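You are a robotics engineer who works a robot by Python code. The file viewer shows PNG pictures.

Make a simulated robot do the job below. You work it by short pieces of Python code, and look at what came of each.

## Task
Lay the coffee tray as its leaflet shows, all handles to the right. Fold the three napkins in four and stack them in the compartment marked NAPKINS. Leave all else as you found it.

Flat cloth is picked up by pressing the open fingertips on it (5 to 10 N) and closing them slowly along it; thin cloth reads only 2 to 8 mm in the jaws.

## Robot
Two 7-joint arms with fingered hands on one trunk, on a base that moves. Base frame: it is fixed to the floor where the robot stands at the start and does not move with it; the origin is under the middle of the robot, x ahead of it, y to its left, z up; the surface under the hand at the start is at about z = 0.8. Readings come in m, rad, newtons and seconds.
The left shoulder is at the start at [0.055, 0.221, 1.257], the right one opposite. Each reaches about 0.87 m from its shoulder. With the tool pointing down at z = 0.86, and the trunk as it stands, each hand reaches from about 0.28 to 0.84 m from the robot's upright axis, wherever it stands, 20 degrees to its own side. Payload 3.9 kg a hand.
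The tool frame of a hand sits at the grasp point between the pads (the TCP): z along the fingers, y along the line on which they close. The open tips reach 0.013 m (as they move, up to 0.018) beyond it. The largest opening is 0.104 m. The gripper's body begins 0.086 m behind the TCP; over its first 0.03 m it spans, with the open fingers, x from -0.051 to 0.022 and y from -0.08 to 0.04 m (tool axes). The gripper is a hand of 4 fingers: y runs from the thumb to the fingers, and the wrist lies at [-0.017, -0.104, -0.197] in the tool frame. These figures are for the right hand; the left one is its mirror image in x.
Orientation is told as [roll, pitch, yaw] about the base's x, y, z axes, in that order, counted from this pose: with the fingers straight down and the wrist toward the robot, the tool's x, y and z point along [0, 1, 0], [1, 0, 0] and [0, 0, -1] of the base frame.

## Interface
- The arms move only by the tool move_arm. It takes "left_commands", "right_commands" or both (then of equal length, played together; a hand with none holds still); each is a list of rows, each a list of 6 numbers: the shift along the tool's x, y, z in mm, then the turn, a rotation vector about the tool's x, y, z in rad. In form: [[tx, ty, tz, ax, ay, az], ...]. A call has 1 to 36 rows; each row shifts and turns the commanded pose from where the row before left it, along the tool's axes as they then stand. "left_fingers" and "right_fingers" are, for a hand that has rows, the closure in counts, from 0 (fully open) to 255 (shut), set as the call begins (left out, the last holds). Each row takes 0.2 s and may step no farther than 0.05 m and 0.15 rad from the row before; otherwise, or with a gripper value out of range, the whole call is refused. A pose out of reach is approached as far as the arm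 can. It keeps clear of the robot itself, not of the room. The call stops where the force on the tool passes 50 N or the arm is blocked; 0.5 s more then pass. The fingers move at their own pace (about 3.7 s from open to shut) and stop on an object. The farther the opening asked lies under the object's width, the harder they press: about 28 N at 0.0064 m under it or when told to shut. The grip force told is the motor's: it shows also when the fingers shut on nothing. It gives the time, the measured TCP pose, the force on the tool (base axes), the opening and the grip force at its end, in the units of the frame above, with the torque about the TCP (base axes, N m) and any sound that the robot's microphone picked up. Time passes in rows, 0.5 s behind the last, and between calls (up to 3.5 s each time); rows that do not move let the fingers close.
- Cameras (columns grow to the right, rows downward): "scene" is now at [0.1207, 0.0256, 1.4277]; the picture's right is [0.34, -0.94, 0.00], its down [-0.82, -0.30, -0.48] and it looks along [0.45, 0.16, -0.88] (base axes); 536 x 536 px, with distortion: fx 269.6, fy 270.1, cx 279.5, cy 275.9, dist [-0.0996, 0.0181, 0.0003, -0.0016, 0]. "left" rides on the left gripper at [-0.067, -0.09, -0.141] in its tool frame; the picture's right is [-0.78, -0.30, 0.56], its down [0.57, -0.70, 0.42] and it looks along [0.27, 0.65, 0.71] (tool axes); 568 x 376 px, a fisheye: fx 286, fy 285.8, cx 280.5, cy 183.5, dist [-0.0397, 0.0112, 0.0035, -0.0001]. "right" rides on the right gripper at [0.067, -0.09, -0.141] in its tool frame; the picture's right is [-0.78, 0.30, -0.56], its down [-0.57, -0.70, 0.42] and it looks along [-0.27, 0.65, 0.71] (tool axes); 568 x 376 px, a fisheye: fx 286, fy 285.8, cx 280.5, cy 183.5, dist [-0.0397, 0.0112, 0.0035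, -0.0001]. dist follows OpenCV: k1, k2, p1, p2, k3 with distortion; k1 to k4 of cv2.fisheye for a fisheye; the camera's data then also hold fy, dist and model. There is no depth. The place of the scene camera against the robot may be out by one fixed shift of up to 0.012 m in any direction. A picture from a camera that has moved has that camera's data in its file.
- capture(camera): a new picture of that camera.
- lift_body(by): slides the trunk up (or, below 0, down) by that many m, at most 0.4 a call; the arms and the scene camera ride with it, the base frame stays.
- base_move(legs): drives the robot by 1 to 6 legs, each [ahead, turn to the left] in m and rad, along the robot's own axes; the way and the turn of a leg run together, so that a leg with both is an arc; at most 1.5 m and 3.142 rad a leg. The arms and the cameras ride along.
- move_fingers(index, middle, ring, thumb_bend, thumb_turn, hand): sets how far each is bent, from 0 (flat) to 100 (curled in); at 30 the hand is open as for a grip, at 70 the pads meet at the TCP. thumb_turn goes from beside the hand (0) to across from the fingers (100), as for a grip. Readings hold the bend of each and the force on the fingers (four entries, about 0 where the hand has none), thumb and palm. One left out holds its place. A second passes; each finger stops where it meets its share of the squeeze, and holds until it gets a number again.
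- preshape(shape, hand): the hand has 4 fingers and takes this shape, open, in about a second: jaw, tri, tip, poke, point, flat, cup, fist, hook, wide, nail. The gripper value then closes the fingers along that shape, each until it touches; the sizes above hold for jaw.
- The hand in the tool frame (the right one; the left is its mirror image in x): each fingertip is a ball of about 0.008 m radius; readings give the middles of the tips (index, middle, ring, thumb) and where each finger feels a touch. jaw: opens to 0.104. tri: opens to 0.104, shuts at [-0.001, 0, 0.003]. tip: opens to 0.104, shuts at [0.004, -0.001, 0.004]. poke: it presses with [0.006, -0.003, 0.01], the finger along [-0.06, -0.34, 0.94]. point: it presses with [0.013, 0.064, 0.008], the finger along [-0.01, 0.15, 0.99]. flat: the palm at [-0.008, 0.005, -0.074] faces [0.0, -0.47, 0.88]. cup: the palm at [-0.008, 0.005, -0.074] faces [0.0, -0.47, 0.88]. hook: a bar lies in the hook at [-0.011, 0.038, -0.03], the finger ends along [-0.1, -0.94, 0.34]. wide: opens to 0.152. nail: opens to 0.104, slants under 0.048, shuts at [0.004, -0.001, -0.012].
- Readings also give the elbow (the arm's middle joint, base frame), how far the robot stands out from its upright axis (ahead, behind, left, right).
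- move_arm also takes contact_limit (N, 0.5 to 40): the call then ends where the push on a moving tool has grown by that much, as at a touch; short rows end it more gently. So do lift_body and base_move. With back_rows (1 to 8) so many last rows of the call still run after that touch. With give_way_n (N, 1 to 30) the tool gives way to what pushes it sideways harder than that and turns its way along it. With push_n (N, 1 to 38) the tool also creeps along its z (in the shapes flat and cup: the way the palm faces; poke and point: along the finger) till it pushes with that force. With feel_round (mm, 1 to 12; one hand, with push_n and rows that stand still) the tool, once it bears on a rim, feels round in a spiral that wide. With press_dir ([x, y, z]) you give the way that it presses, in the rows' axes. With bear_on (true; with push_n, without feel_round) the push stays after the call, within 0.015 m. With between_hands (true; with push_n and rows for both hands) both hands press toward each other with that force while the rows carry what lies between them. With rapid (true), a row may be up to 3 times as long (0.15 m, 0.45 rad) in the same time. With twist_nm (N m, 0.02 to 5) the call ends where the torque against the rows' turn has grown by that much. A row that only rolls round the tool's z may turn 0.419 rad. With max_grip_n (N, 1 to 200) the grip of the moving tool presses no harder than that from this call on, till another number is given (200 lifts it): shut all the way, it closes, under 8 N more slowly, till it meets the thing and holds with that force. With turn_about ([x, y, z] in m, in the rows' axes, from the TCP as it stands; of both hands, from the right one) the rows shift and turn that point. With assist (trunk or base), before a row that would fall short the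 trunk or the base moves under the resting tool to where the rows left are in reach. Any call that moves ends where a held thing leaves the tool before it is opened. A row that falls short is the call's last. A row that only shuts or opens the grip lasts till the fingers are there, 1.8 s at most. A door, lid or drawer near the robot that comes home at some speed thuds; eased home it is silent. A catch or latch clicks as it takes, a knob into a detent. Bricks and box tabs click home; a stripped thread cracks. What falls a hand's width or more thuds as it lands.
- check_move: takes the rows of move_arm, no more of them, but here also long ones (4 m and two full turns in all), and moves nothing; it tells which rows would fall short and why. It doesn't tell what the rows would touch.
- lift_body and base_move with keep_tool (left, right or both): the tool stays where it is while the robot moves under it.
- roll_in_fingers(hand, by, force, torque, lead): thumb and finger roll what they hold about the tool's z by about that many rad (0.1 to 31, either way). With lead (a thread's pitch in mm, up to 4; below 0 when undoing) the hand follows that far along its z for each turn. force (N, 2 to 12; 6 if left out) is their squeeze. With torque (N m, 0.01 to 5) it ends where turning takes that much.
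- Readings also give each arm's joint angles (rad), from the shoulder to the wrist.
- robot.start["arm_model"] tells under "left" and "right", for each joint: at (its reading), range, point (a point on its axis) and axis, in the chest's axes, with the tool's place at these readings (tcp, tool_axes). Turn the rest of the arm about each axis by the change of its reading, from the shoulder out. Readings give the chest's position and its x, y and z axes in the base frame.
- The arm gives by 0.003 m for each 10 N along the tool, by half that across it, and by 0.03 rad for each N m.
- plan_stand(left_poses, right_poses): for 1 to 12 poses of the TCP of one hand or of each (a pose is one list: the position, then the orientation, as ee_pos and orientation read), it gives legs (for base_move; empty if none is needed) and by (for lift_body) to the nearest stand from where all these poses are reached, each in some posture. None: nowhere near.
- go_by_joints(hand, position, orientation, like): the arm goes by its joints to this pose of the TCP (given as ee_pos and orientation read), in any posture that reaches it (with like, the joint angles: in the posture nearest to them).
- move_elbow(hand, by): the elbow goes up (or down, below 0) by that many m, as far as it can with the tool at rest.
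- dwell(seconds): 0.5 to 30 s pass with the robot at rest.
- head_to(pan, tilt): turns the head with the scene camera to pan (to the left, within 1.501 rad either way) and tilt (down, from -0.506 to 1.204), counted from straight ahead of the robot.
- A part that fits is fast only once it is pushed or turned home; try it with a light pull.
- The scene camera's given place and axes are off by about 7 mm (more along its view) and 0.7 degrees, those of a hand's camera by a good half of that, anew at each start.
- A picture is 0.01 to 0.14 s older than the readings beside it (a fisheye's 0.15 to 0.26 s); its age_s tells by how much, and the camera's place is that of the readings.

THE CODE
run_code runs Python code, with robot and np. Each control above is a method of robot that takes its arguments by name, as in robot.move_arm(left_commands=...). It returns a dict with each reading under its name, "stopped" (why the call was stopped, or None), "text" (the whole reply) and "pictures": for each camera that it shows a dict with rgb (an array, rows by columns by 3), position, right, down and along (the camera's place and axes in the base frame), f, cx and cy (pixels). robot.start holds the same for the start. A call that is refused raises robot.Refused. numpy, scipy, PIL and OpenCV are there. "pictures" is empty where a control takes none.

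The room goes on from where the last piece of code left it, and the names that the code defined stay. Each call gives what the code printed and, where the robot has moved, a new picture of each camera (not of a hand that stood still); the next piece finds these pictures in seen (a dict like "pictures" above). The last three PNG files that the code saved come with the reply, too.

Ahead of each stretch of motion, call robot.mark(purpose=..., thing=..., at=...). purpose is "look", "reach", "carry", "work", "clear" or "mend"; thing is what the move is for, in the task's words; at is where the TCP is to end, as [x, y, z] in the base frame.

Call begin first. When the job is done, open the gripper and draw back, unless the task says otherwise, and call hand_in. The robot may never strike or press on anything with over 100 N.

Request:
begin()

```text
The code runs in /workdir/runs/start0.
time_s: 0.0
left_ee_pos: [0.3496, 0.3742, 0.922]
left_orientation: [-0.007, -0.007, -0.005]
left_force: [0.0, 0.0, 0.0]
left_ft_torque: [0.0, 0.0, 0.0]
left_grip_width: 0.1036
left_grasp_force: 0.1
left_shape: jaw
left_bend: [30.0, 30.0, 30.0, 30.0, 98.0]
left_finger forces: [0.0, 0.0, 0.0, 0.0, 0.1, 0.1]
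left_fingertips: [[-0.0125, 0.059, 0.0034], [0.0106, 0.0599, 0.0053], [0.0349, 0.0596, 0.0006], [-0.0001, -0.06, 0.001]]
left_joint angles: [-0.815, 0.817, 0.223, 2.513, 0.586, -0.97, 0.374]
left_elbow: [-0.106, 0.42, 1.119]
right_ee_pos: [0.5871, 0.021, 0.9756]
right_orientation: [0.007, 0.002, 0.004]
right_force: [0.0, 0.0, 0.0]
right_ft_torque: [0.0, 0.0, 0.0]
right_grip_width: 0.1036
right_grasp_force: 0.0
right_shape: jaw
right_bend: [30.0, 30.0, 30.0, 30.0, 98.0]
right_finger forces: [0.0, 0.0, 0.0, 0.1, 0.0, 0.0]
right_fingertips: [[0.0122, 0.0592, 0.0023], [-0.0115, 0.0591, 0.0038], [-0.0349, 0.0598, -0.0005], [-0.0002, -0.0603, 0.001]]
right_joint angles: [1.234, 0.66, -1.157, 1.585, -2.356, 1.314, -1.934]
right_elbow: [0.358, -0.316, 1.2088]
trunk travel left (down, up): [-0.704, 0.236]
robot x, y, heading: [-0.0034, -0.0006, -0.002]
stands out: [0.67, 0.24, 0.5, 0.38]
chest position: [0.0003, 0.0003, 1.2512]
chest axes: [[1.0, 0.0, -0.0001], [0.0, 1.0, -0.0001], [0.0001, 0.0001, 1.0]]
head pan, tilt: [0.347, 1.07]
at 0 s; pictures: scene, right, left
```

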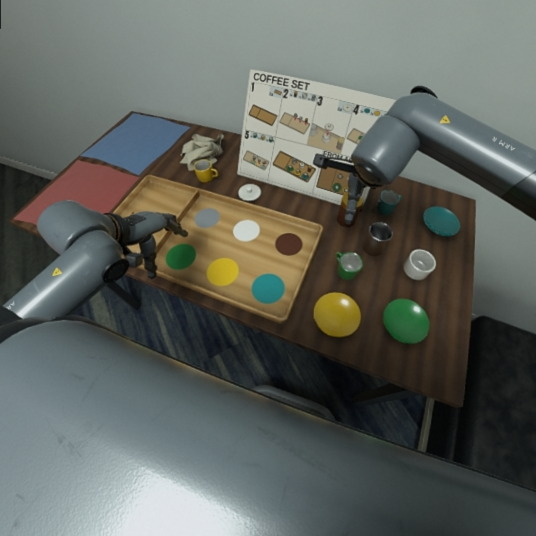

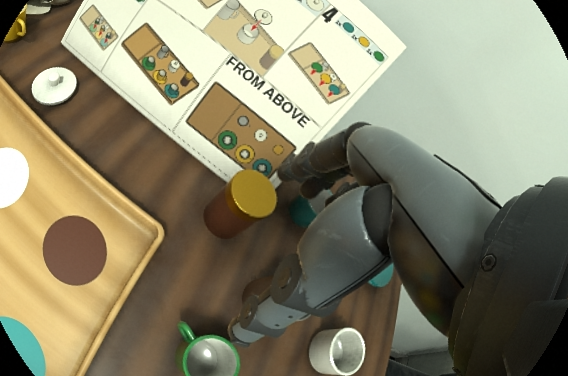

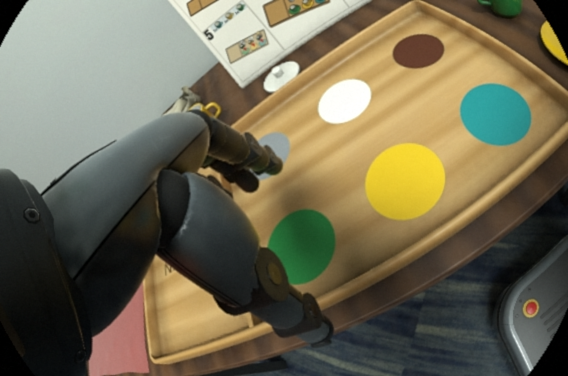

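```python
from PIL import Image
import cv2, json
s=robot.start
print(s.keys())
for k,v in s['pictures'].items():
    print(k,{a:(b if a!='rgb' else b.shape) for a,b in v.items()})
print(s['arm_model'])
def up(img,box=None,k=3,name='a.png'):
    im=Image.fromarray(img)
    if box: im=im.crop(box)
    im=im.resize((int(im.width*k),int(im.height*k)),Image.LANCZOS); im.save(name)
up(s['pictures']['scene']['rgb'],(0,50,536,420),3,'a.png')
up(s['pictures']['right']['rgb'],(40,0,420,260),4,'b.png')
up(s['pictures']['left']['rgb'],None,2.5,'c.png')
```

```text
dict_keys(['stopped', 'text', 'time_s', 'left_ee_pos', 'left_orientation', 'left_force', 'left_ft_torque', 'left_grip_width', 'left_grasp_force', 'left_shape', 'left_bend', 'left_finger forces', 'left_fingertips', 'left_joint angles', 'left_elbow', 'right_ee_pos', 'right_orientation', 'right_force', 'right_ft_torque', 'right_grip_width', 'right_grasp_force', 'right_shape', 'right_bend', 'right_finger forces', 'right_fingertips', 'right_joint angles', 'right_elbow', 'trunk travel left (down, up)', 'robot x, y, heading', 'stands out', 'chest position', 'chest axes', 'head pan, tilt', 'pictures', 'arm_model'])
scene {'position': array([0.1207, 0.0256, 1.4277]), 'right': array([ 3.396e-01, -9.406e-01,  1.000e-04]), 'down': array([-0.8248, -0.2978, -0.4806]), 'along': array([ 0.4521,  0.1632, -0.8769]), 'f': 269.6, 'cx': 279.5, 'cy': 275.9, 'fy': 270.1, 'dist': array([-0.0996,  0.0181,  0.0003, -0.0016,  0.    ]), 'model': 'radial', 'age_s': 0.025, 'rgb': (536, 536, 3)}
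right {'position': array([0.4972, 0.0864, 1.1175]), 'right': array([ 0.3001, -0.779 ,  0.5505]), 'down': array([-0.7005, -0.5717, -0.4271]), 'along': array([ 0.6474, -0.2575, -0.7174]), 'f': 286.0, 'cx': 280.5, 'cy': 183.5, 'fy': 285.8, 'dist': array([-0.0397,  0.0112,  0.0035, -0.0001]), 'model': 'fisheye', 'age_s': 0.211, 'rgb': (376, 568, 3)}
left {'position': array([0.2591, 0.309 , 1.0626]), 'right': array([-0.2978, -0.7769, -0.5547]), 'down': array([-0.6953,  0.5747, -0.4317]), 'along': array([ 0.6541,  0.257 , -0.7113]), 'f': 286.0, 'cx': 280.5, 'cy': 183.5, 'fy': 285.8, 'dist': array([-0.0397,  0.0112,  0.0035, -0.0001]), 'model': 'fisheye', 'age_s': 0.243, 'rgb': (376, 568, 3)}
{'left': {'at': [-0.81542, 0.81681, 0.22253, 2.51397, 0.58591, -0.97058, 0.37367], 'range': [[-1.15192, 2.96706], [-0.40143, 2.56563], [-2.56563, 2.56563], [0.03491, 2.51327], [-2.86234, 2.86234], [-2.00713, 2.00713], [-3.00197, 3.00197]], 'point': [[0.0698, 0.1534, 0.0001], [0.0549, 0.221, 0.0063], [0.0, 0.2772, -0.0305], [-0.1058, 0.4195, -0.1326], [0.0049, 0.4063, -0.1511], [0.2437, 0.3925, -0.1332], [0.2771, 0.3921, -0.1769]], 'axis': [[0.0, -0.9553, -0.2956], [0.6857, 0.2152, -0.6953], [0.6329, -0.6482, 0.4235], [-0.1993, -0.6649, -0.7198], [-0.9516, 0.3067, -0.0198], [-0.2954, -0.9306, -0.2161], [-0.6074, 0.0084, 0.7943]], 'slides': [False, False, False, False, False, False, False], 'tcp': [0.3494, 0.3739, -0.3289], 'tool_axes': [[0.0059, 1.0, -0.006], [1.0, -0.0059, 0.0071], [0.007, -0.0061, -1.0]]}, 'right': {'at': [1.23412, 0.65991, -1.15733, 1.58493, -2.35619, 1.31406, -1.9347], 'range': [[-1.15192, 2.96706], [-0.40143, 2.56563], [-2.56563, 2.56563], [0.03491, 2.51327], [-2.86234, 2.86234], [-2.00713, 2.00713], [-3.00197, 3.00197]], 'point': [[0.0698, -0.1537, 0.0001], [0.0892, -0.2191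, 0.0132], [0.1659, -0.2562, -0.0034], [0.3577, -0.3161, -0.0418], [0.4305, -0.2297, -0.0464], [0.4829, 0.0021, -0.0785], [0.5159, 0.0025, -0.1225]], 'axis': [[0.0, -0.9554, 0.2954], [-0.3302, -0.2788, -0.9018], [0.8834, -0.4279, -0.1911], [0.1687, -0.0901, 0.9815], [0.4246, 0.9053, 0.0101], [-0.7483, 0.3572, -0.559], [0.6008, 0.0075, -0.7994]], 'slides': [False, False, False, False, False, False, False], 'tcp': [0.587, 0.0206, -0.2751], 'tool_axes': [[-0.0034, 1.0, 0.0069], [1.0, 0.0034, -0.0013], [-0.0013, 0.0069, -1.0]]}}
at 0 s; pictures: a.png, b.png, c.png
```

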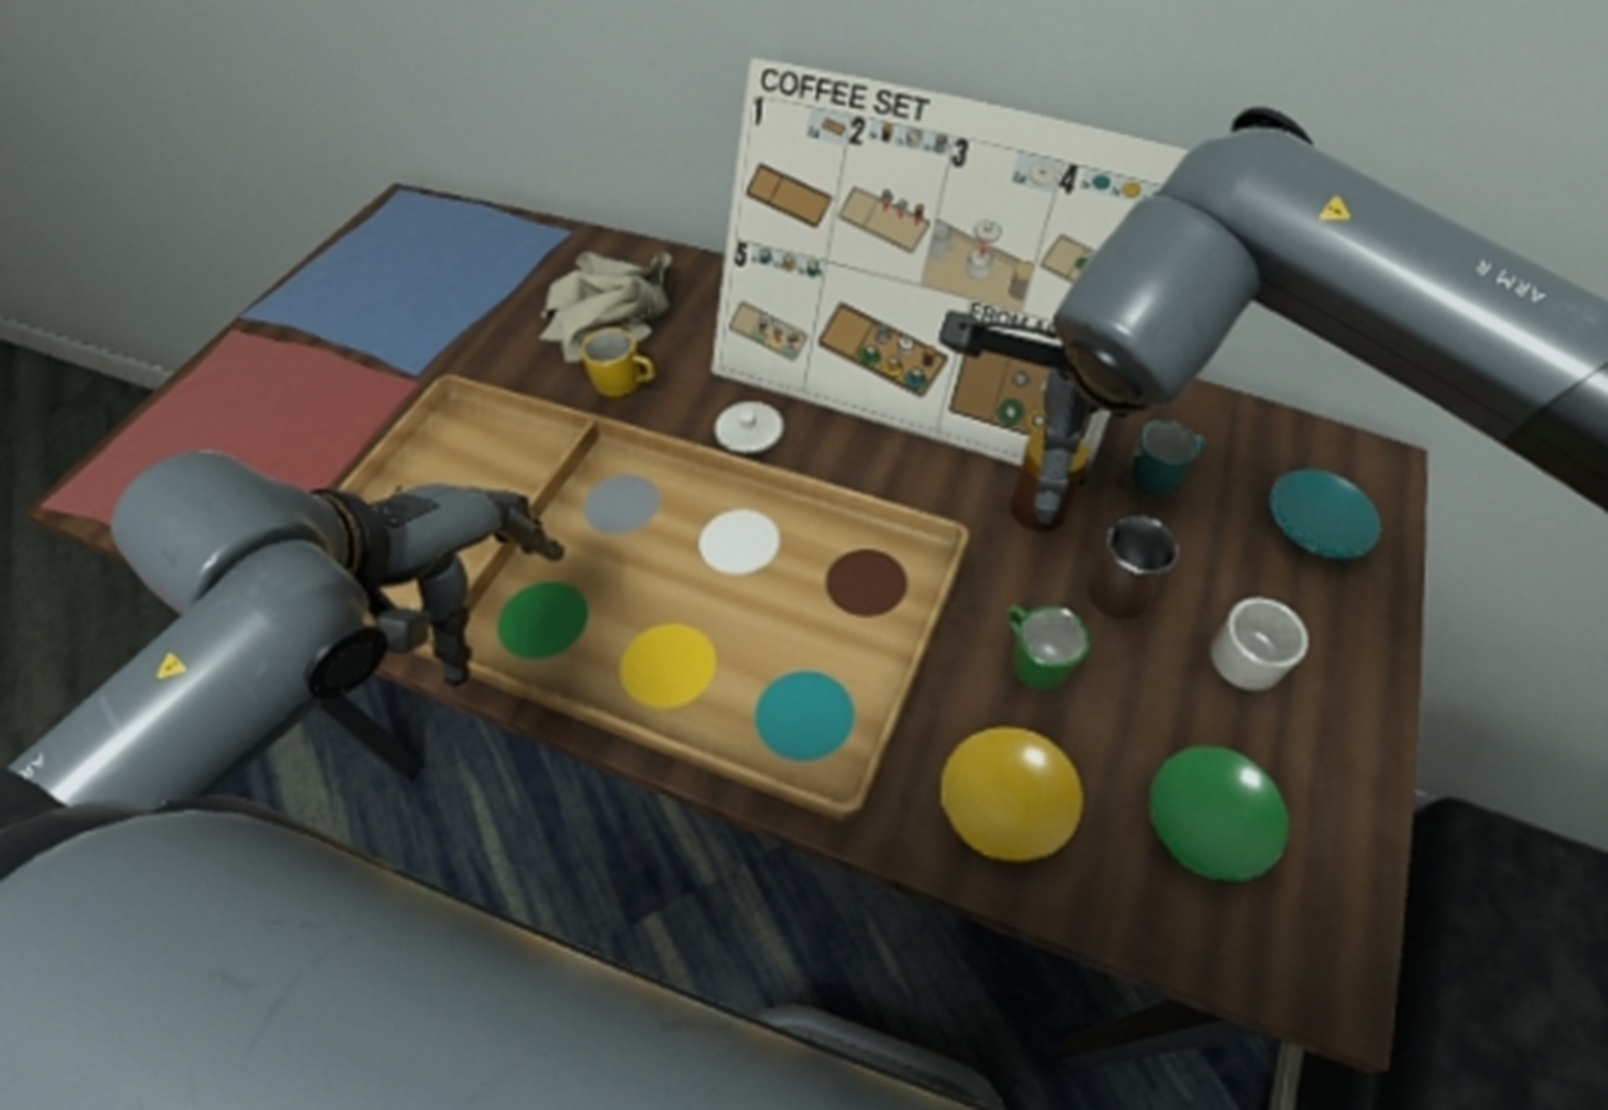

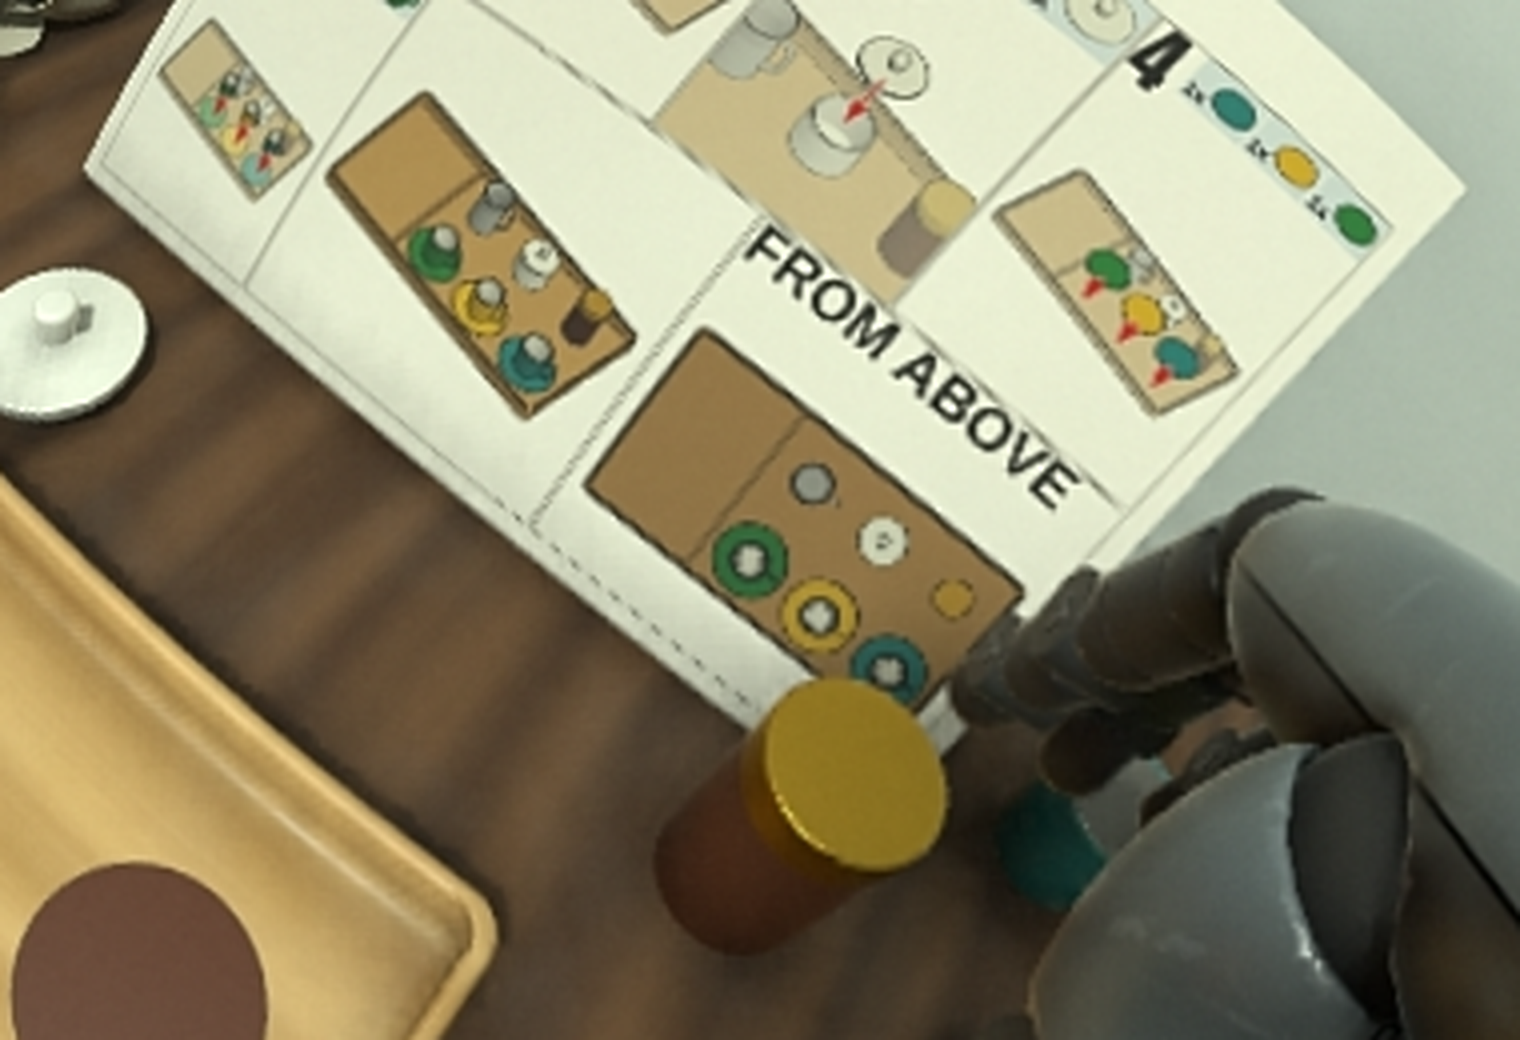

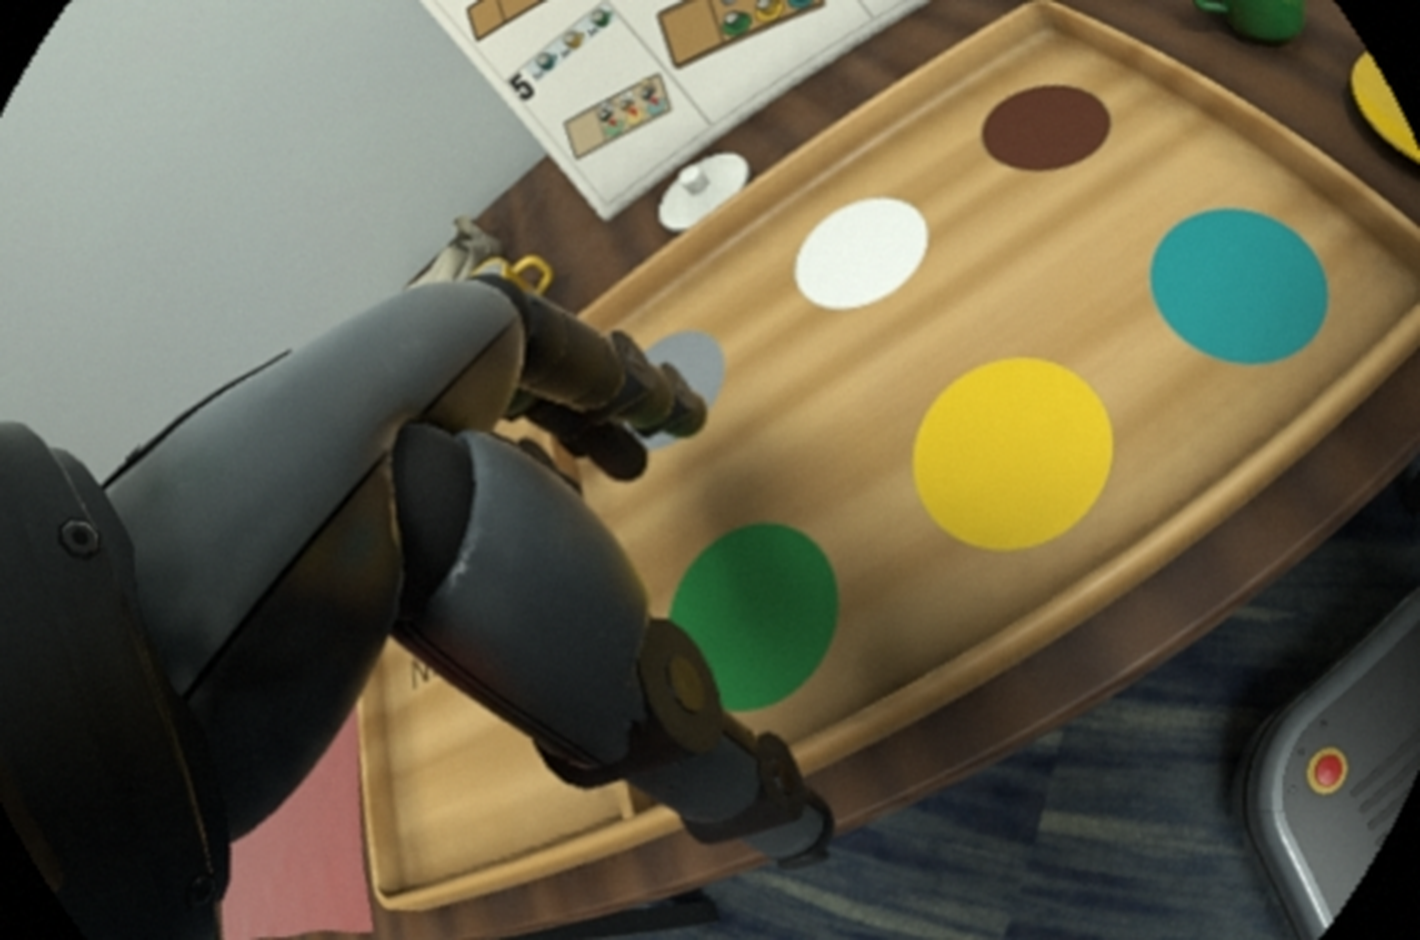

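```python
from scipy.spatial.transform import Rotation as Rot
from PIL import ImageDraw
def Kof(c): return np.array([[c['f'],0,c['cx']],[0,c.get('fy',c['f']),c['cy']],[0,0,1.]])
def Rof(c): return np.array([c['right'],c['down'],c['along']])  # world->cam
def rays(c,px):
    px=np.array(px,float).reshape(-1,1,2)
    if c['model']=='fisheye': n=cv2.fisheye.undistortPoints(px,Kof(c),np.array(c['dist'],float))
    else: n=cv2.undistortPointsIter(px,Kof(c),np.array(c['dist'],float),None,None,(3,100,1e-9))
    n=n.reshape(-1,2); d=np.c_[n,np.ones(len(n))]@Rof(c)
    return d/np.linalg.norm(d,axis=1)[:,None]
def onz(c,px,z):
    d=rays(c,px); p=np.array(c['position']); t=(z-p[2])/d[:,2]
    r=p+d*t[:,None]
    return r[0] if np.array(px).ndim==1 else r
def proj(c,P):
    P=np.array(P,float); one=P.ndim==1; P=P.reshape(-1,3)
    q=(P-np.array(c['position']))@Rof(c).T
    if c['model']=='fisheye':
        r=np.hypot(q[:,0],q[:,1]); th=np.arctan2(r,q[:,2]); k=c['dist']
        td=th*(1+k[0]*th**2+k[1]*th**4+k[2]*th**6+k[3]*th**8)
        x=q[:,0]/np.maximum(r,1e-9)*td; y=q[:,1]/np.maximum(r,1e-9)*td
    else:
        zz=np.maximum(q[:,2],1e-3)
        x0=q[:,0]/zz; y0=q[:,1]/zz; r2=x0*x0+y0*y0; k=c['dist']
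        f=1+k[0]*r2+k[1]*r2*r2+k[4]*r2**3
        x=x0*f+2*k[2]*x0*y0+k[3]*(r2+2*x0*x0); y=y0*f+k[2]*(r2+2*y0*y0)+2*k[3]*x0*y0
    o=np.c_[c['f']*x+c['cx'],c.get('fy',c['f'])*y+c['cy']]
    return o[0] if one else o
def tri(obs):
    A=np.zeros((3,3)); b=np.zeros(3)
    for c,px in obs:
        d=rays(c,px)[0]; M=np.eye(3)-np.outer(d,d); A+=M; b+=M@np.array(c['position'])
    p=np.linalg.solve(A,b)
    return p,[float(np.linalg.norm(proj(c,p)-np.array(px))) for c,px in obs]
def ortho(c,x0,x1,y0,y1,z,res=0.001,name=None,grid=0.05,gain=1.0):
    # top view: up = +x, left = +y
    xs=np.arange(x1,x0,-res); ys=np.arange(y1,y0,-res)
    X,Y=np.meshgrid(xs,ys,indexing='ij')
    uv=proj(c,np.c_[X.ravel(),Y.ravel(),np.full(X.size,z)]).reshape(X.shape+(2,)).astype(np.float32)
    im=cv2.remap(c['rgb'],uv[...,0],uv[...,1],cv2.INTER_CUBIC)
    if gain!=1: im=np.clip(255*(im/255.)**(1/gain),0,255).astype(np.uint8)
    if name:
        I=Image.fromarray(im); D=ImageDraw.Draw(I,'RGBA')
        if grid:
            for x in np.arange(np.ceil(x0/grid)*grid,x1,grid):
                r=(x1-x)/res; D.line([(0,r),(I.width,r)],fill=(255,255,255,60)); D.text((2,r-11),'%.2f'%x,fill=(255,255,0,255))
            for y in np.arange(np.ceil(y0/grid)*grid,y1,grid):
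                cc=(y1-y)/res; D.line([(cc,0),(cc,I.height)],fill=(255,255,255,60)); D.text((cc+2,2),'%.2f'%y,fill=(255,255,0,255))
        I.save(name)
    return im
def zoom(c,box,k,name,gain=1.0,pts=None,step=10):
    img=c['rgb']
    if gain!=1: img=np.clip(255*(img/255.)**(1/gain),0,255).astype(np.uint8)
    im=Image.fromarray(img).crop(box); im=im.resize((int(im.width*k),int(im.height*k)),Image.BICUBIC)
    D=ImageDraw.Draw(im,'RGBA')
    if step:
        for u in range(int(np.ceil(box[0]/step)*step),box[2],step):
            x=(u+0.5-box[0])*k; D.line([(x,0),(x,6)],fill=(255,255,0,255)); D.text((x+1,6),str(u),fill=(255,255,0,255))
        for v in range(int(np.ceil(box[1]/step)*step),box[3],step):
            y=(v+0.5-box[1])*k; D.line([(0,y),(6,y)],fill=(255,255,0,255)); D.text((8,y-5),str(v),fill=(255,255,0,255))
    if pts is not None:
        for p in np.array(pts).reshape(-1,2):
            x=(p[0]+0.5-box[0])*k; y=(p[1]+0.5-box[1])*k; D.ellipse([x-1.5,y-1.5,x+1.5,y+1.5],fill=(255,0,255,255))
    if name: im.save(name)
    return im
S0=s['pictures']['scene']; R0=s['pictures']['right']; L0=s['pictures']['left']
ortho(S0,0.15,0.95,-0.5,1.15,0.8,0.001,'a.png',gain=1.3)
zoom(S0,(300,170,480,360),7,'b.png',1.5)
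zoom(S0,(160,60,400,220),6,'c.png',1.2)
# triangulate marks
for n,a,b in [('brown',(288.7,244),(418.3,50.8)),('white',(246.3,230.3),(344.6,101.2)),('teal',(268,288.5),(495.5,114.5)),('yellow',(222.5,271.5),(405,181.5))]:
    print(n,tri([(S0,a),(L0,b)]))
print(tri([(S0,(288.7,244)),(R0,(75,250.5))]),tri([(L0,(418.3,50.8)),(R0,(75,250.5))]))
```

```text
brown (array([0.5351815 , 0.14785909, 0.81606931]), [1.3270502812013856, 2.758070411348388])
white (array([0.53856643, 0.2758647 , 0.81718752]), [1.4171908178527757, 3.1175709920367702])
teal (array([0.39031296, 0.15445211, 0.81395293]), [0.9988879322804854, 2.417993325646575])
yellow (array([0.39229949, 0.28136554, 0.82074428]), [1.1504663795700787, 3.0902077302729216])
(array([0.53134599, 0.147725  , 0.82787963]), [0.20492143303938182, 0.5319875908574616]) (array([0.53146177, 0.14923085, 0.81639714]), [1.3445888647026139, 1.8963146680754117])
at 0 s; pictures: a.png, b.png, c.png
```

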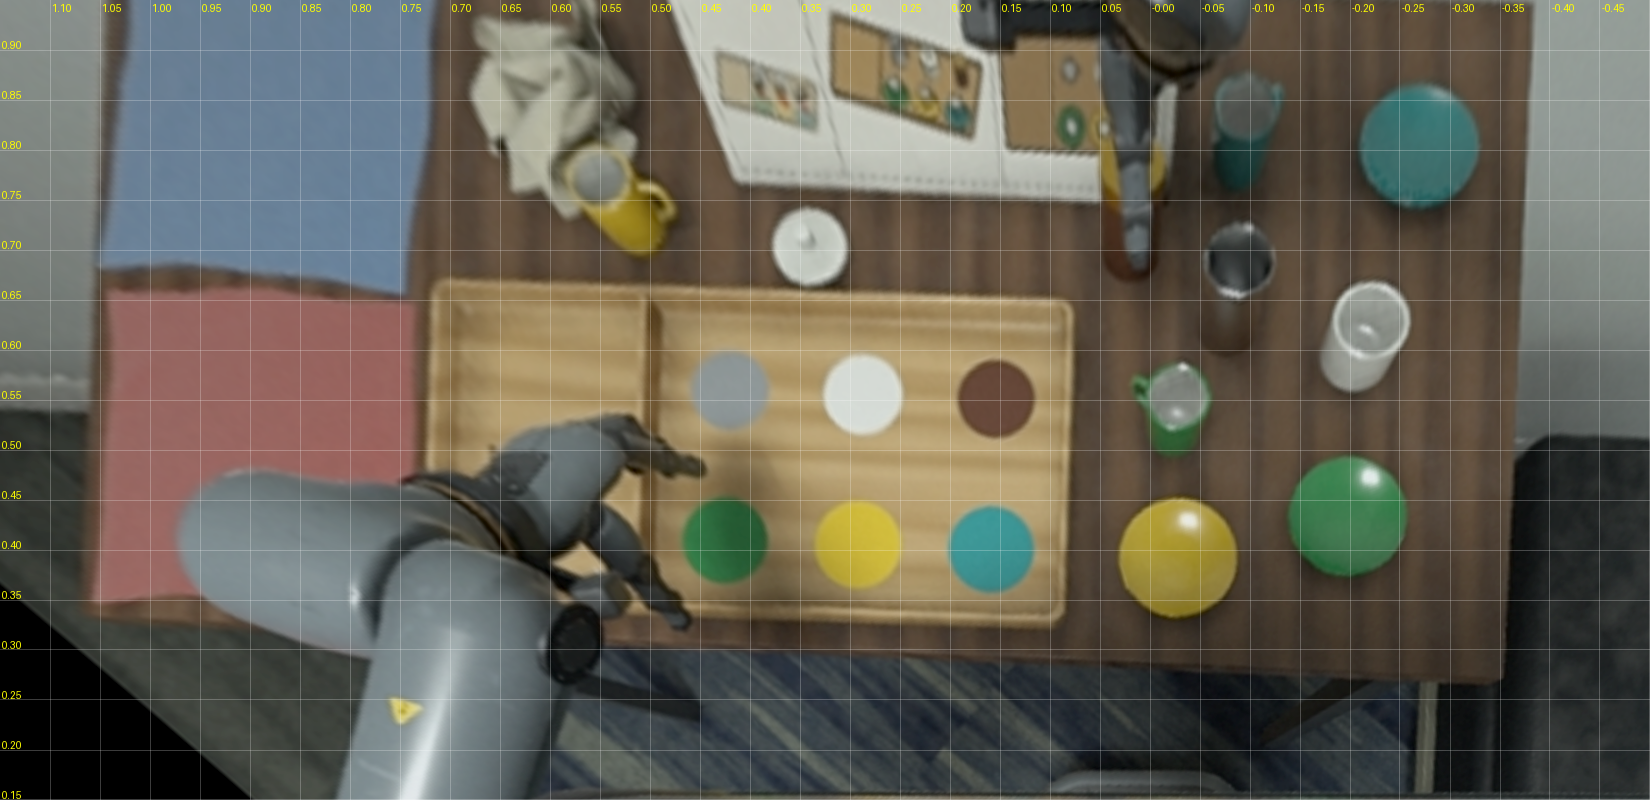

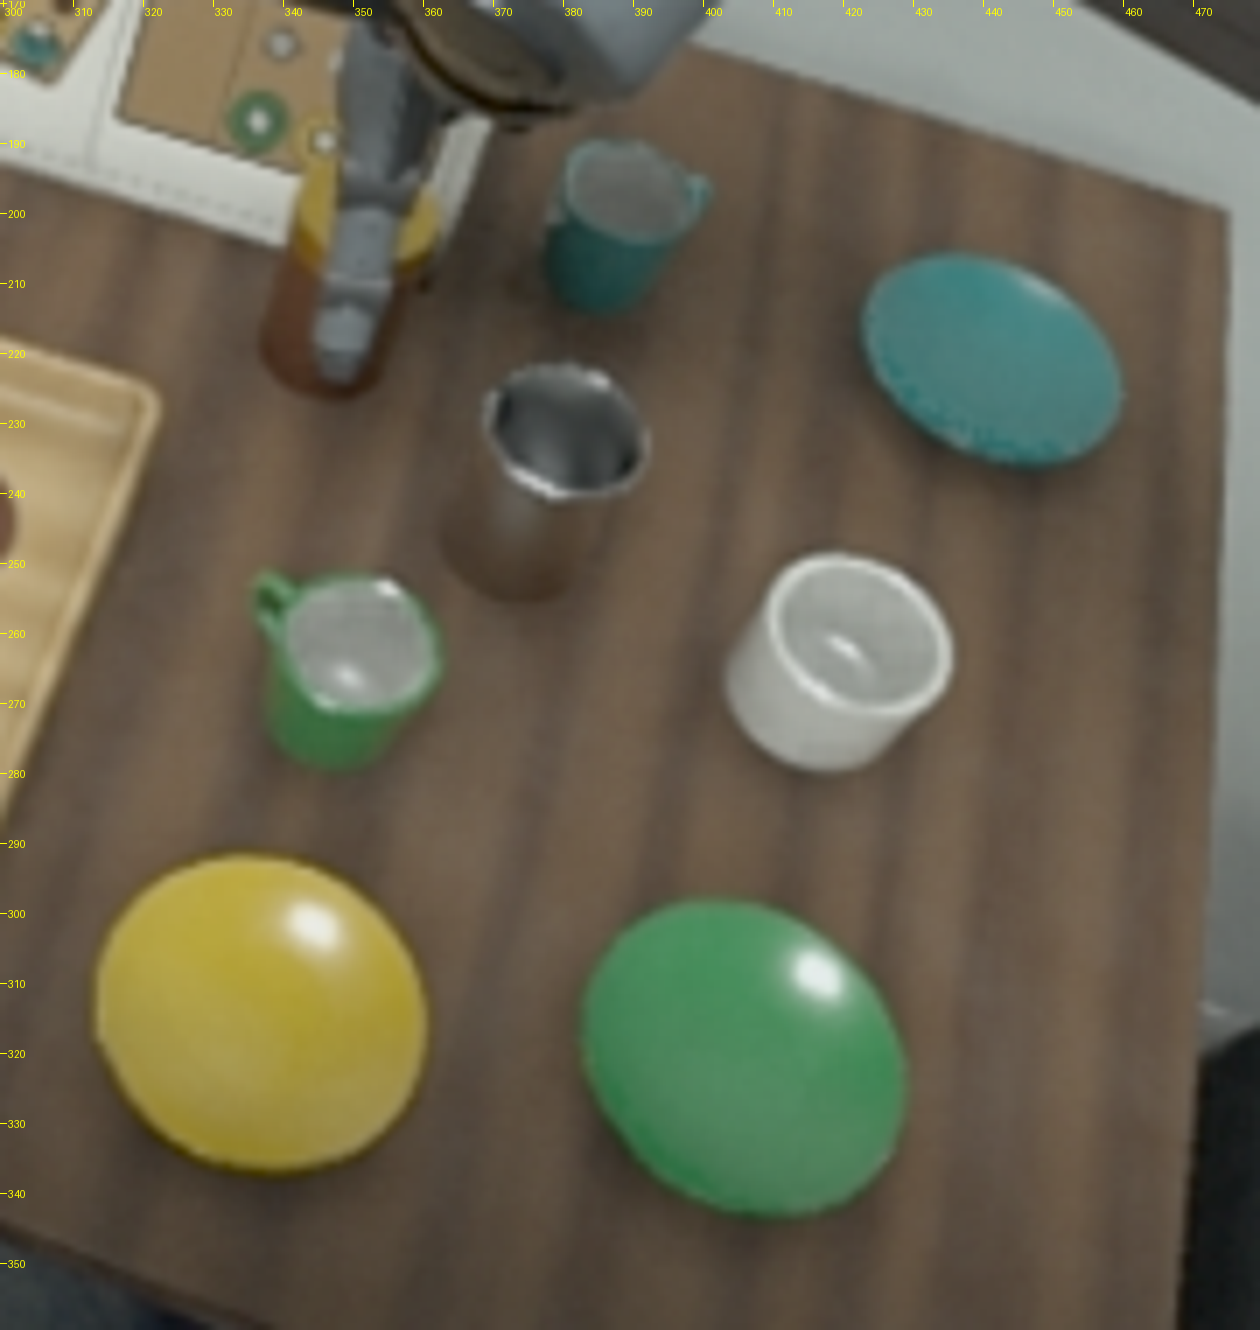

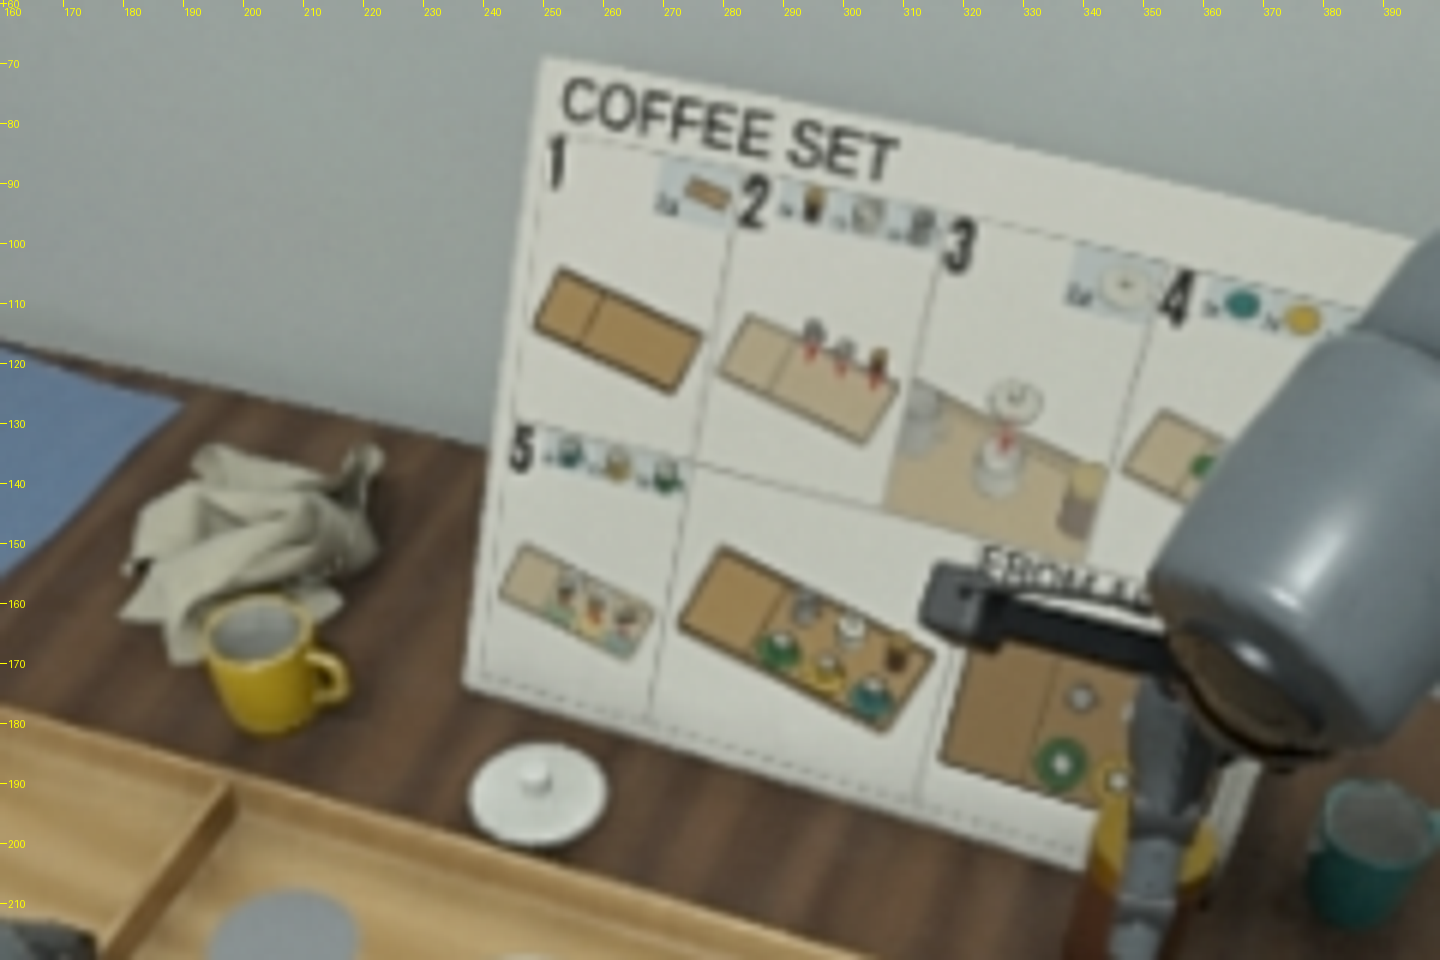

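```python
RB=np.array([[0,1,0],[1,0,0],[0,0,-1.]]).T
def Rm(o): return Rot.from_euler('xyz',o).as_matrix()@RB
def rpy(R): return Rot.from_matrix(R@RB.T).as_euler('xyz')
st=dict(s)
def pose(h,r=None):
    r=r or st
    return np.array(r[h+'_ee_pos'],float),Rm(r[h+'_orientation'])
def tips(h,r=None):
    r=r or st
    p,R=pose(h,r); return p+np.array(r[h+'_fingertips'])@R.T
a=zoom(S0,(120,190,220,290),8,None,1.5,proj(S0,tips('left')))
b=zoom(S0,(300,140,400,240),8,None,1.5,proj(S0,tips('right')))
def side(ims,name):
    W=sum(i.width for i in ims); H=max(i.height for i in ims); o=Image.new('RGB',(W,H)); x=0
    for i in ims: o.paste(i,(x,0)); x+=i.width
    o.save(name)
side([a,b],'a.png')
zoom(R0,(150,140,420,376),5,'b.png',1.7,proj(R0,tips('right')))
zoom(L0,(200,100,380,360),4,'c.png',1.7,proj(L0,tips('left')))
c=robot.capture(camera='scene'); print(c.keys(), c['text'])
```

```text
dict_keys(['stopped', 'text', 'taken', 'pictures']) taken
at 0 s; pictures: a.png, b.png, c.png
```

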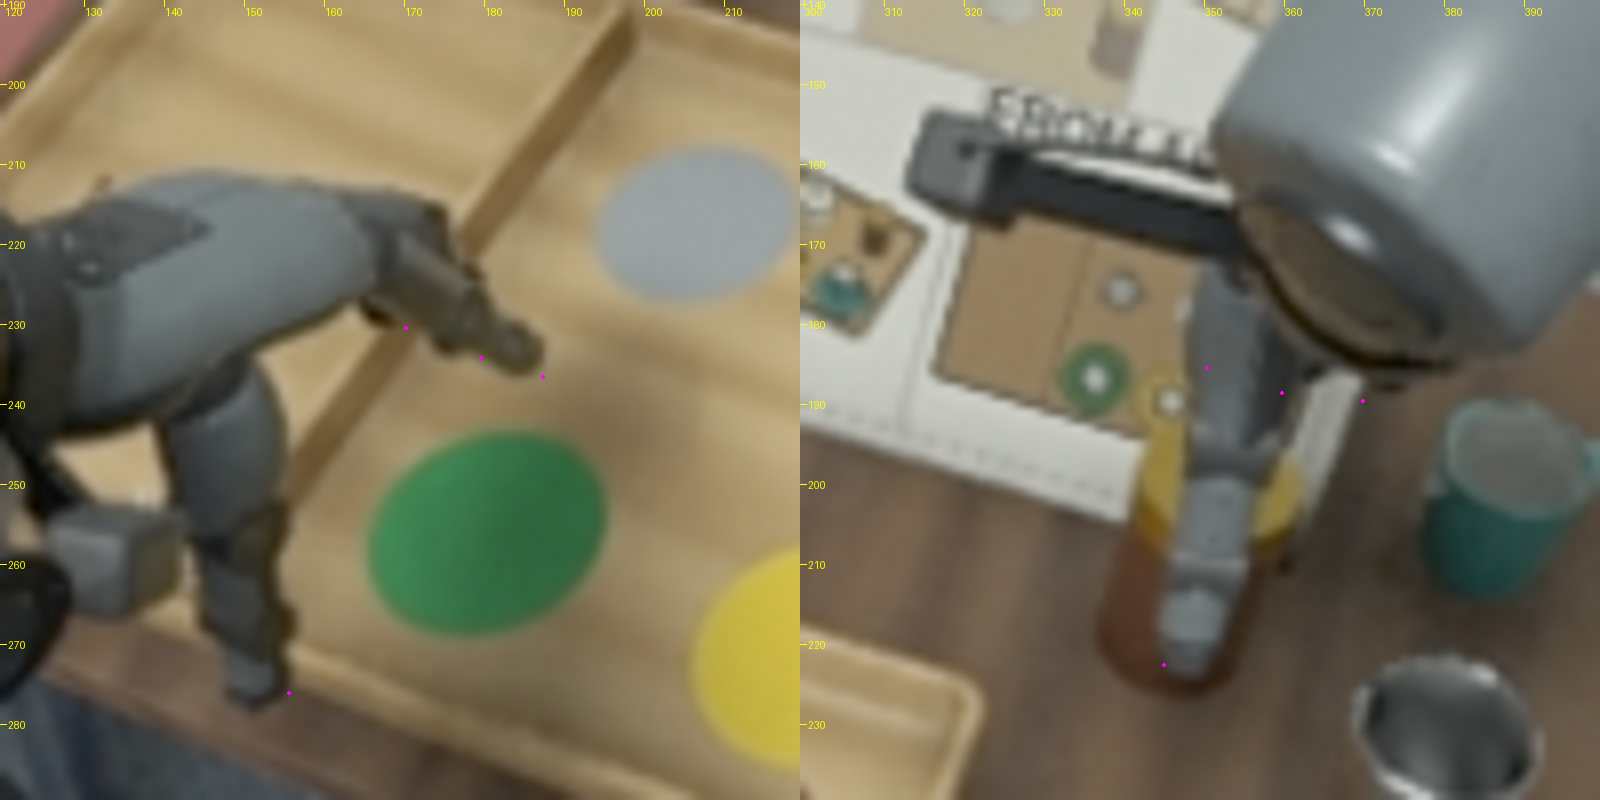

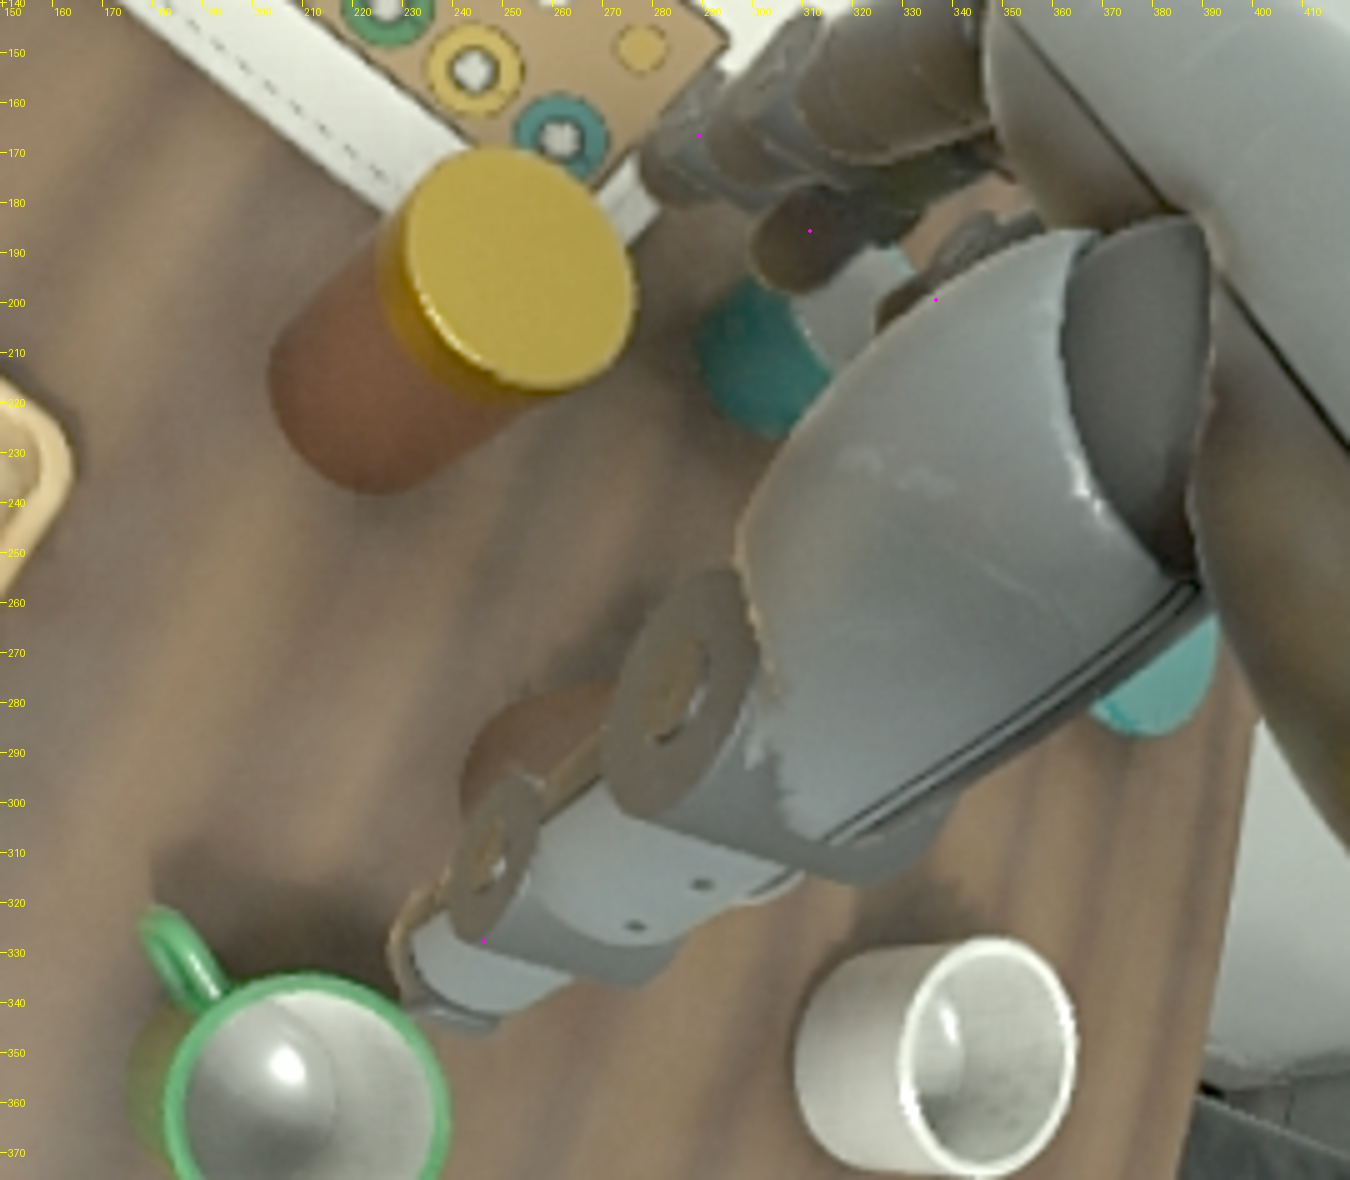

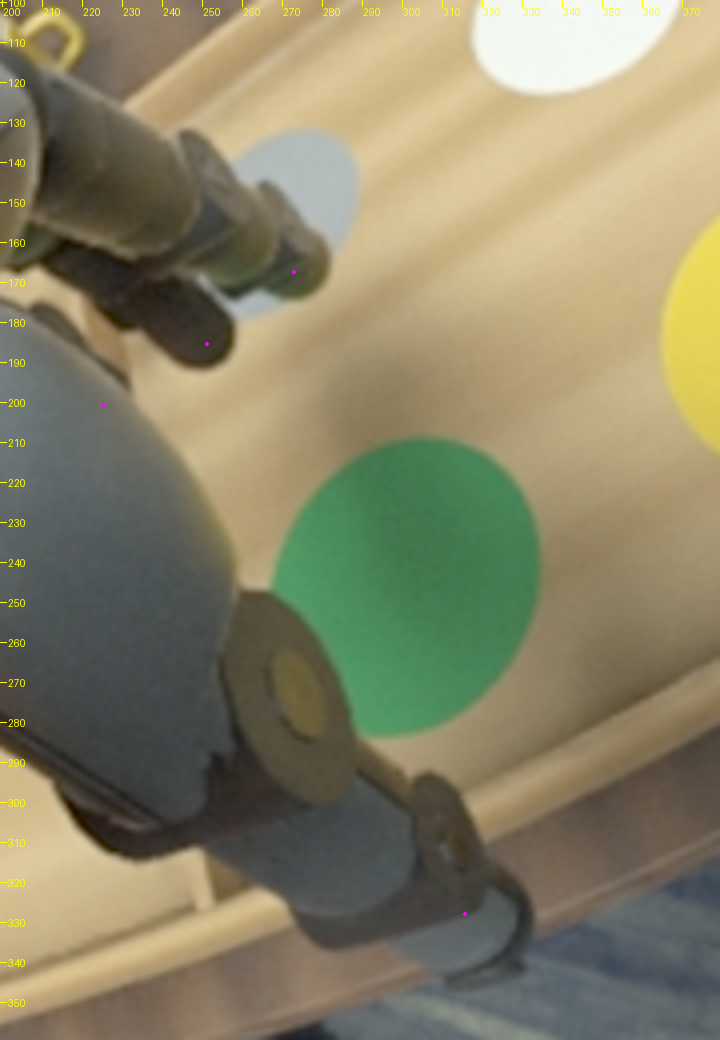

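```python
from scipy.optimize import least_squares
from scipy.ndimage import map_coordinates, gaussian_filter
def circ(x,y,z,r,n=72,a0=0,a1=360):
    t=np.radians(np.linspace(a0,a1,n,endpoint=(a1-a0)!=360)); return np.c_[x+r*np.cos(t),y+r*np.sin(t),np.full(n,z)]
def ell_from(pts):
    return cv2.fitEllipse(np.array(pts,np.float32))
def edges_along(c,uv,nrm,w=3.0,minmag=6):
    img=c['rgb'].astype(float); ts=np.arange(-w-1,w+1.01,0.25); out=[]; 
    for p,n in zip(uv,nrm):
        q=p[None]+ts[:,None]*n[None]
        if q[:,0].min()<1 or q[:,1].min()<1 or q[:,0].max()>img.shape[1]-2 or q[:,1].max()>img.shape[0]-2: continue
        tt=np.array([-n[1],n[0]])
        v=sum(np.stack([map_coordinates(img[...,k],[q[:,1]+o*tt[1],q[:,0]+o*tt[0]],order=1) for k in range(3)],1) for o in(-0.7,0,0.7))/3
        g=np.linalg.norm(v[6:]-v[:-6],axis=1); tm=ts[3:-3]; i=np.argmax(g)
        if g[i]<minmag or i==0 or i==len(g)-1: continue
        lo=max(0,i-4); hi=min(len(g),i+5); ww=np.maximum(g[lo:hi]-0.6*g[i],0)
        out.append(p+n*(ww@tm[lo:hi]/ww.sum()))
    return np.array(out)
def circ_edges(c,C,w=3.0,n=60,a0=0,a1=360,minmag=8):
    uv=proj(c,circ(*C,n=n,a0=a0,a1=a1)); uv2=proj(c,circ(*C,n=n,a0=a0+0.5,a1=a1+0.5))
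    t=uv2-uv; t/=np.linalg.norm(t,axis=1)[:,None]; nr=np.c_[t[:,1],-t[:,0]]
    return edges_along(c,uv,nr,w,minmag)
def cres(c,e,C):
    P=onz(c,e,C[2]); d=P[:,:2]-np.array(C[:2]); r=np.linalg.norm(d,axis=1)
    Q=np.c_[np.array(C[:2])+d/r[:,None]*C[3],np.full(len(P),C[2])]
    q=proj(c,Q); t3=np.c_[-d[:,1],d[:,0],0*r]/r[:,None]; t=proj(c,Q+1e-4*t3)-q; t/=np.linalg.norm(t,axis=1)[:,None]
    return (e[:,0]-q[:,0])*t[:,1]-(e[:,1]-q[:,1])*t[:,0]
def fit1(c,px,z,r,ws=(5,3,2),a0=0,a1=360,fixr=False):
    p=onz(c,px,z); C=[p[0],p[1],z,r]
    for w in ws:
        e=circ_edges(c,C,w,a0=a0,a1=a1)
        f=least_squares(lambda v:cres(c,e,[v[0],v[1],z,r if fixr else v[2]]),[C[0],C[1],C[3]],loss='cauchy',f_scale=0.4,x_scale=0.001)
        C=[f.x[0],f.x[1],z,r if fixr else f.x[2]]
    rs=cres(c,e,C); return np.array(C),e[abs(rs)<0.8]
E={}
for n,cn,c,px,z,r in [('m_brown','S0',S0,(288.7,244),.815,.037),('m_white','S0',S0,(246.3,230.3),.815,.039),('m_grey','S0',S0,(207.3,217.5),.815,.038),
  ('m_teal','S0',S0,(268,288.5),.815,.042),('m_yellow','S0',S0,(222.5,271.5),.815,.042),('m_green','S0',S0,(180.5,256.3),.815,.042),
  ('m_brown','L0',L0,(418.3,50.8),.815,.037),('m_white','L0',L0,(344.6,101.2),.815,.039),('m_teal','L0',L0,(495.5,114.5),.815,.042),('m_yellow','L0',L0,(405,181.5),.815,.042),('m_green','L0',L0,(301,246),.815,.042),
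  ('m_brown','R0',R0,(75,250.5),.815,.037),
  ('jar_top','R0',R0,(253.5,193),.90,.026),('bowl_top','R0',R0,(347,351),.865,.034),('bowl_top','S0',S0,(421,260.3),.865,.034),
  ('gcup_top','R0',R0,(211,362),.865,.028),('gcup_top','S0',S0,(350,261.5),.865,.028),('lid','R0',R0,(54,86),.812,.036),('lid','S0',S0,(249,191.8),.812,.036),('lid','L0',L0,(281.5,76.5),.812,.036),
  ('s_yellow','S0',S0,(336,314),.82,.057),('s_green','S0',S0,(405,320.5),.82,.057),('s_teal','S0',S0,(440.3,221),.82,.057),
  ('ycup_top','S0',S0,(202.3,164.5),.865,.028),('tcup_top','S0',S0,(387.7,197),.865,.028),('jug_top','S0',S0,(379,231),.89,.028)]:
    C,e=fit1(c,px,z,r); E[n,cn]=e; print(n,cn,C.round(4),len(e))
zoom(S0,(150,140,480,360),5,'a.png',1.4,np.vstack([e for k,e in E.items() if k[1]=='S0']))
zoom(R0,(0,40,420,376),4,'b.png',1.4,np.vstack([e for k,e in E.items() if k[1]=='R0']))
```

```text
m_brown S0 [0.5411 0.1512 0.815  0.0378] 60
m_white S0 [0.5454 0.2812 0.815  0.0384] 60
m_grey S0 [0.5498 0.411  0.815  0.0381] 60
m_teal S0 [0.3943 0.1561 0.815  0.0417] 60
m_yellow S0 [0.3988 0.2861 0.815  0.042 ] 60
m_green S0 [0.4031 0.4157 0.815  0.0415] 60
m_brown L0 [0.534  0.1461 0.815  0.0373] 60
m_white L0 [0.5396 0.2738 0.815  0.0379] 60
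m_teal L0 [0.3897 0.1527 0.815  0.0412] 60
m_yellow L0 [0.3952 0.2797 0.815  0.0415] 60
m_green L0 [0.4006 0.4073 0.815  0.0415] 48
m_brown R0 [0.5331 0.1528 0.815  0.0366] 60
jar_top R0 [0.664  0.03   0.9    0.0257] 56
bowl_top R0 [ 0.5692 -0.1695  0.865   0.0315] 43
bowl_top S0 [ 0.5799 -0.1966  0.865   0.0327] 46
gcup_top R0 [ 0.5033 -0.0112  0.865   0.0273] 28
gcup_top S0 [ 0.5086 -0.0221  0.865   0.0273] 52
lid R0 [0.6753 0.3307 0.812  0.0346] 60
lid S0 [0.6925 0.3345 0.812  0.0363] 60
lid L0 [0.6935 0.3221 0.812  0.0362] 50
s_yellow S0 [ 0.3843 -0.0259  0.82    0.0569] 60
s_green S0 [ 0.424  -0.1902  0.82    0.057 ] 57
s_teal S0 [ 0.7829 -0.2595  0.82    0.0578] 60
ycup_top S0 [0.7084 0.4955 0.865  0.0279] 45
tcup_top S0 [ 0.7688 -0.084   0.865   0.0296] 56
jug_top S0 [ 0.6113 -0.0728  0.89    0.0286] 41
at 0 s; pictures: a.png, b.png
```

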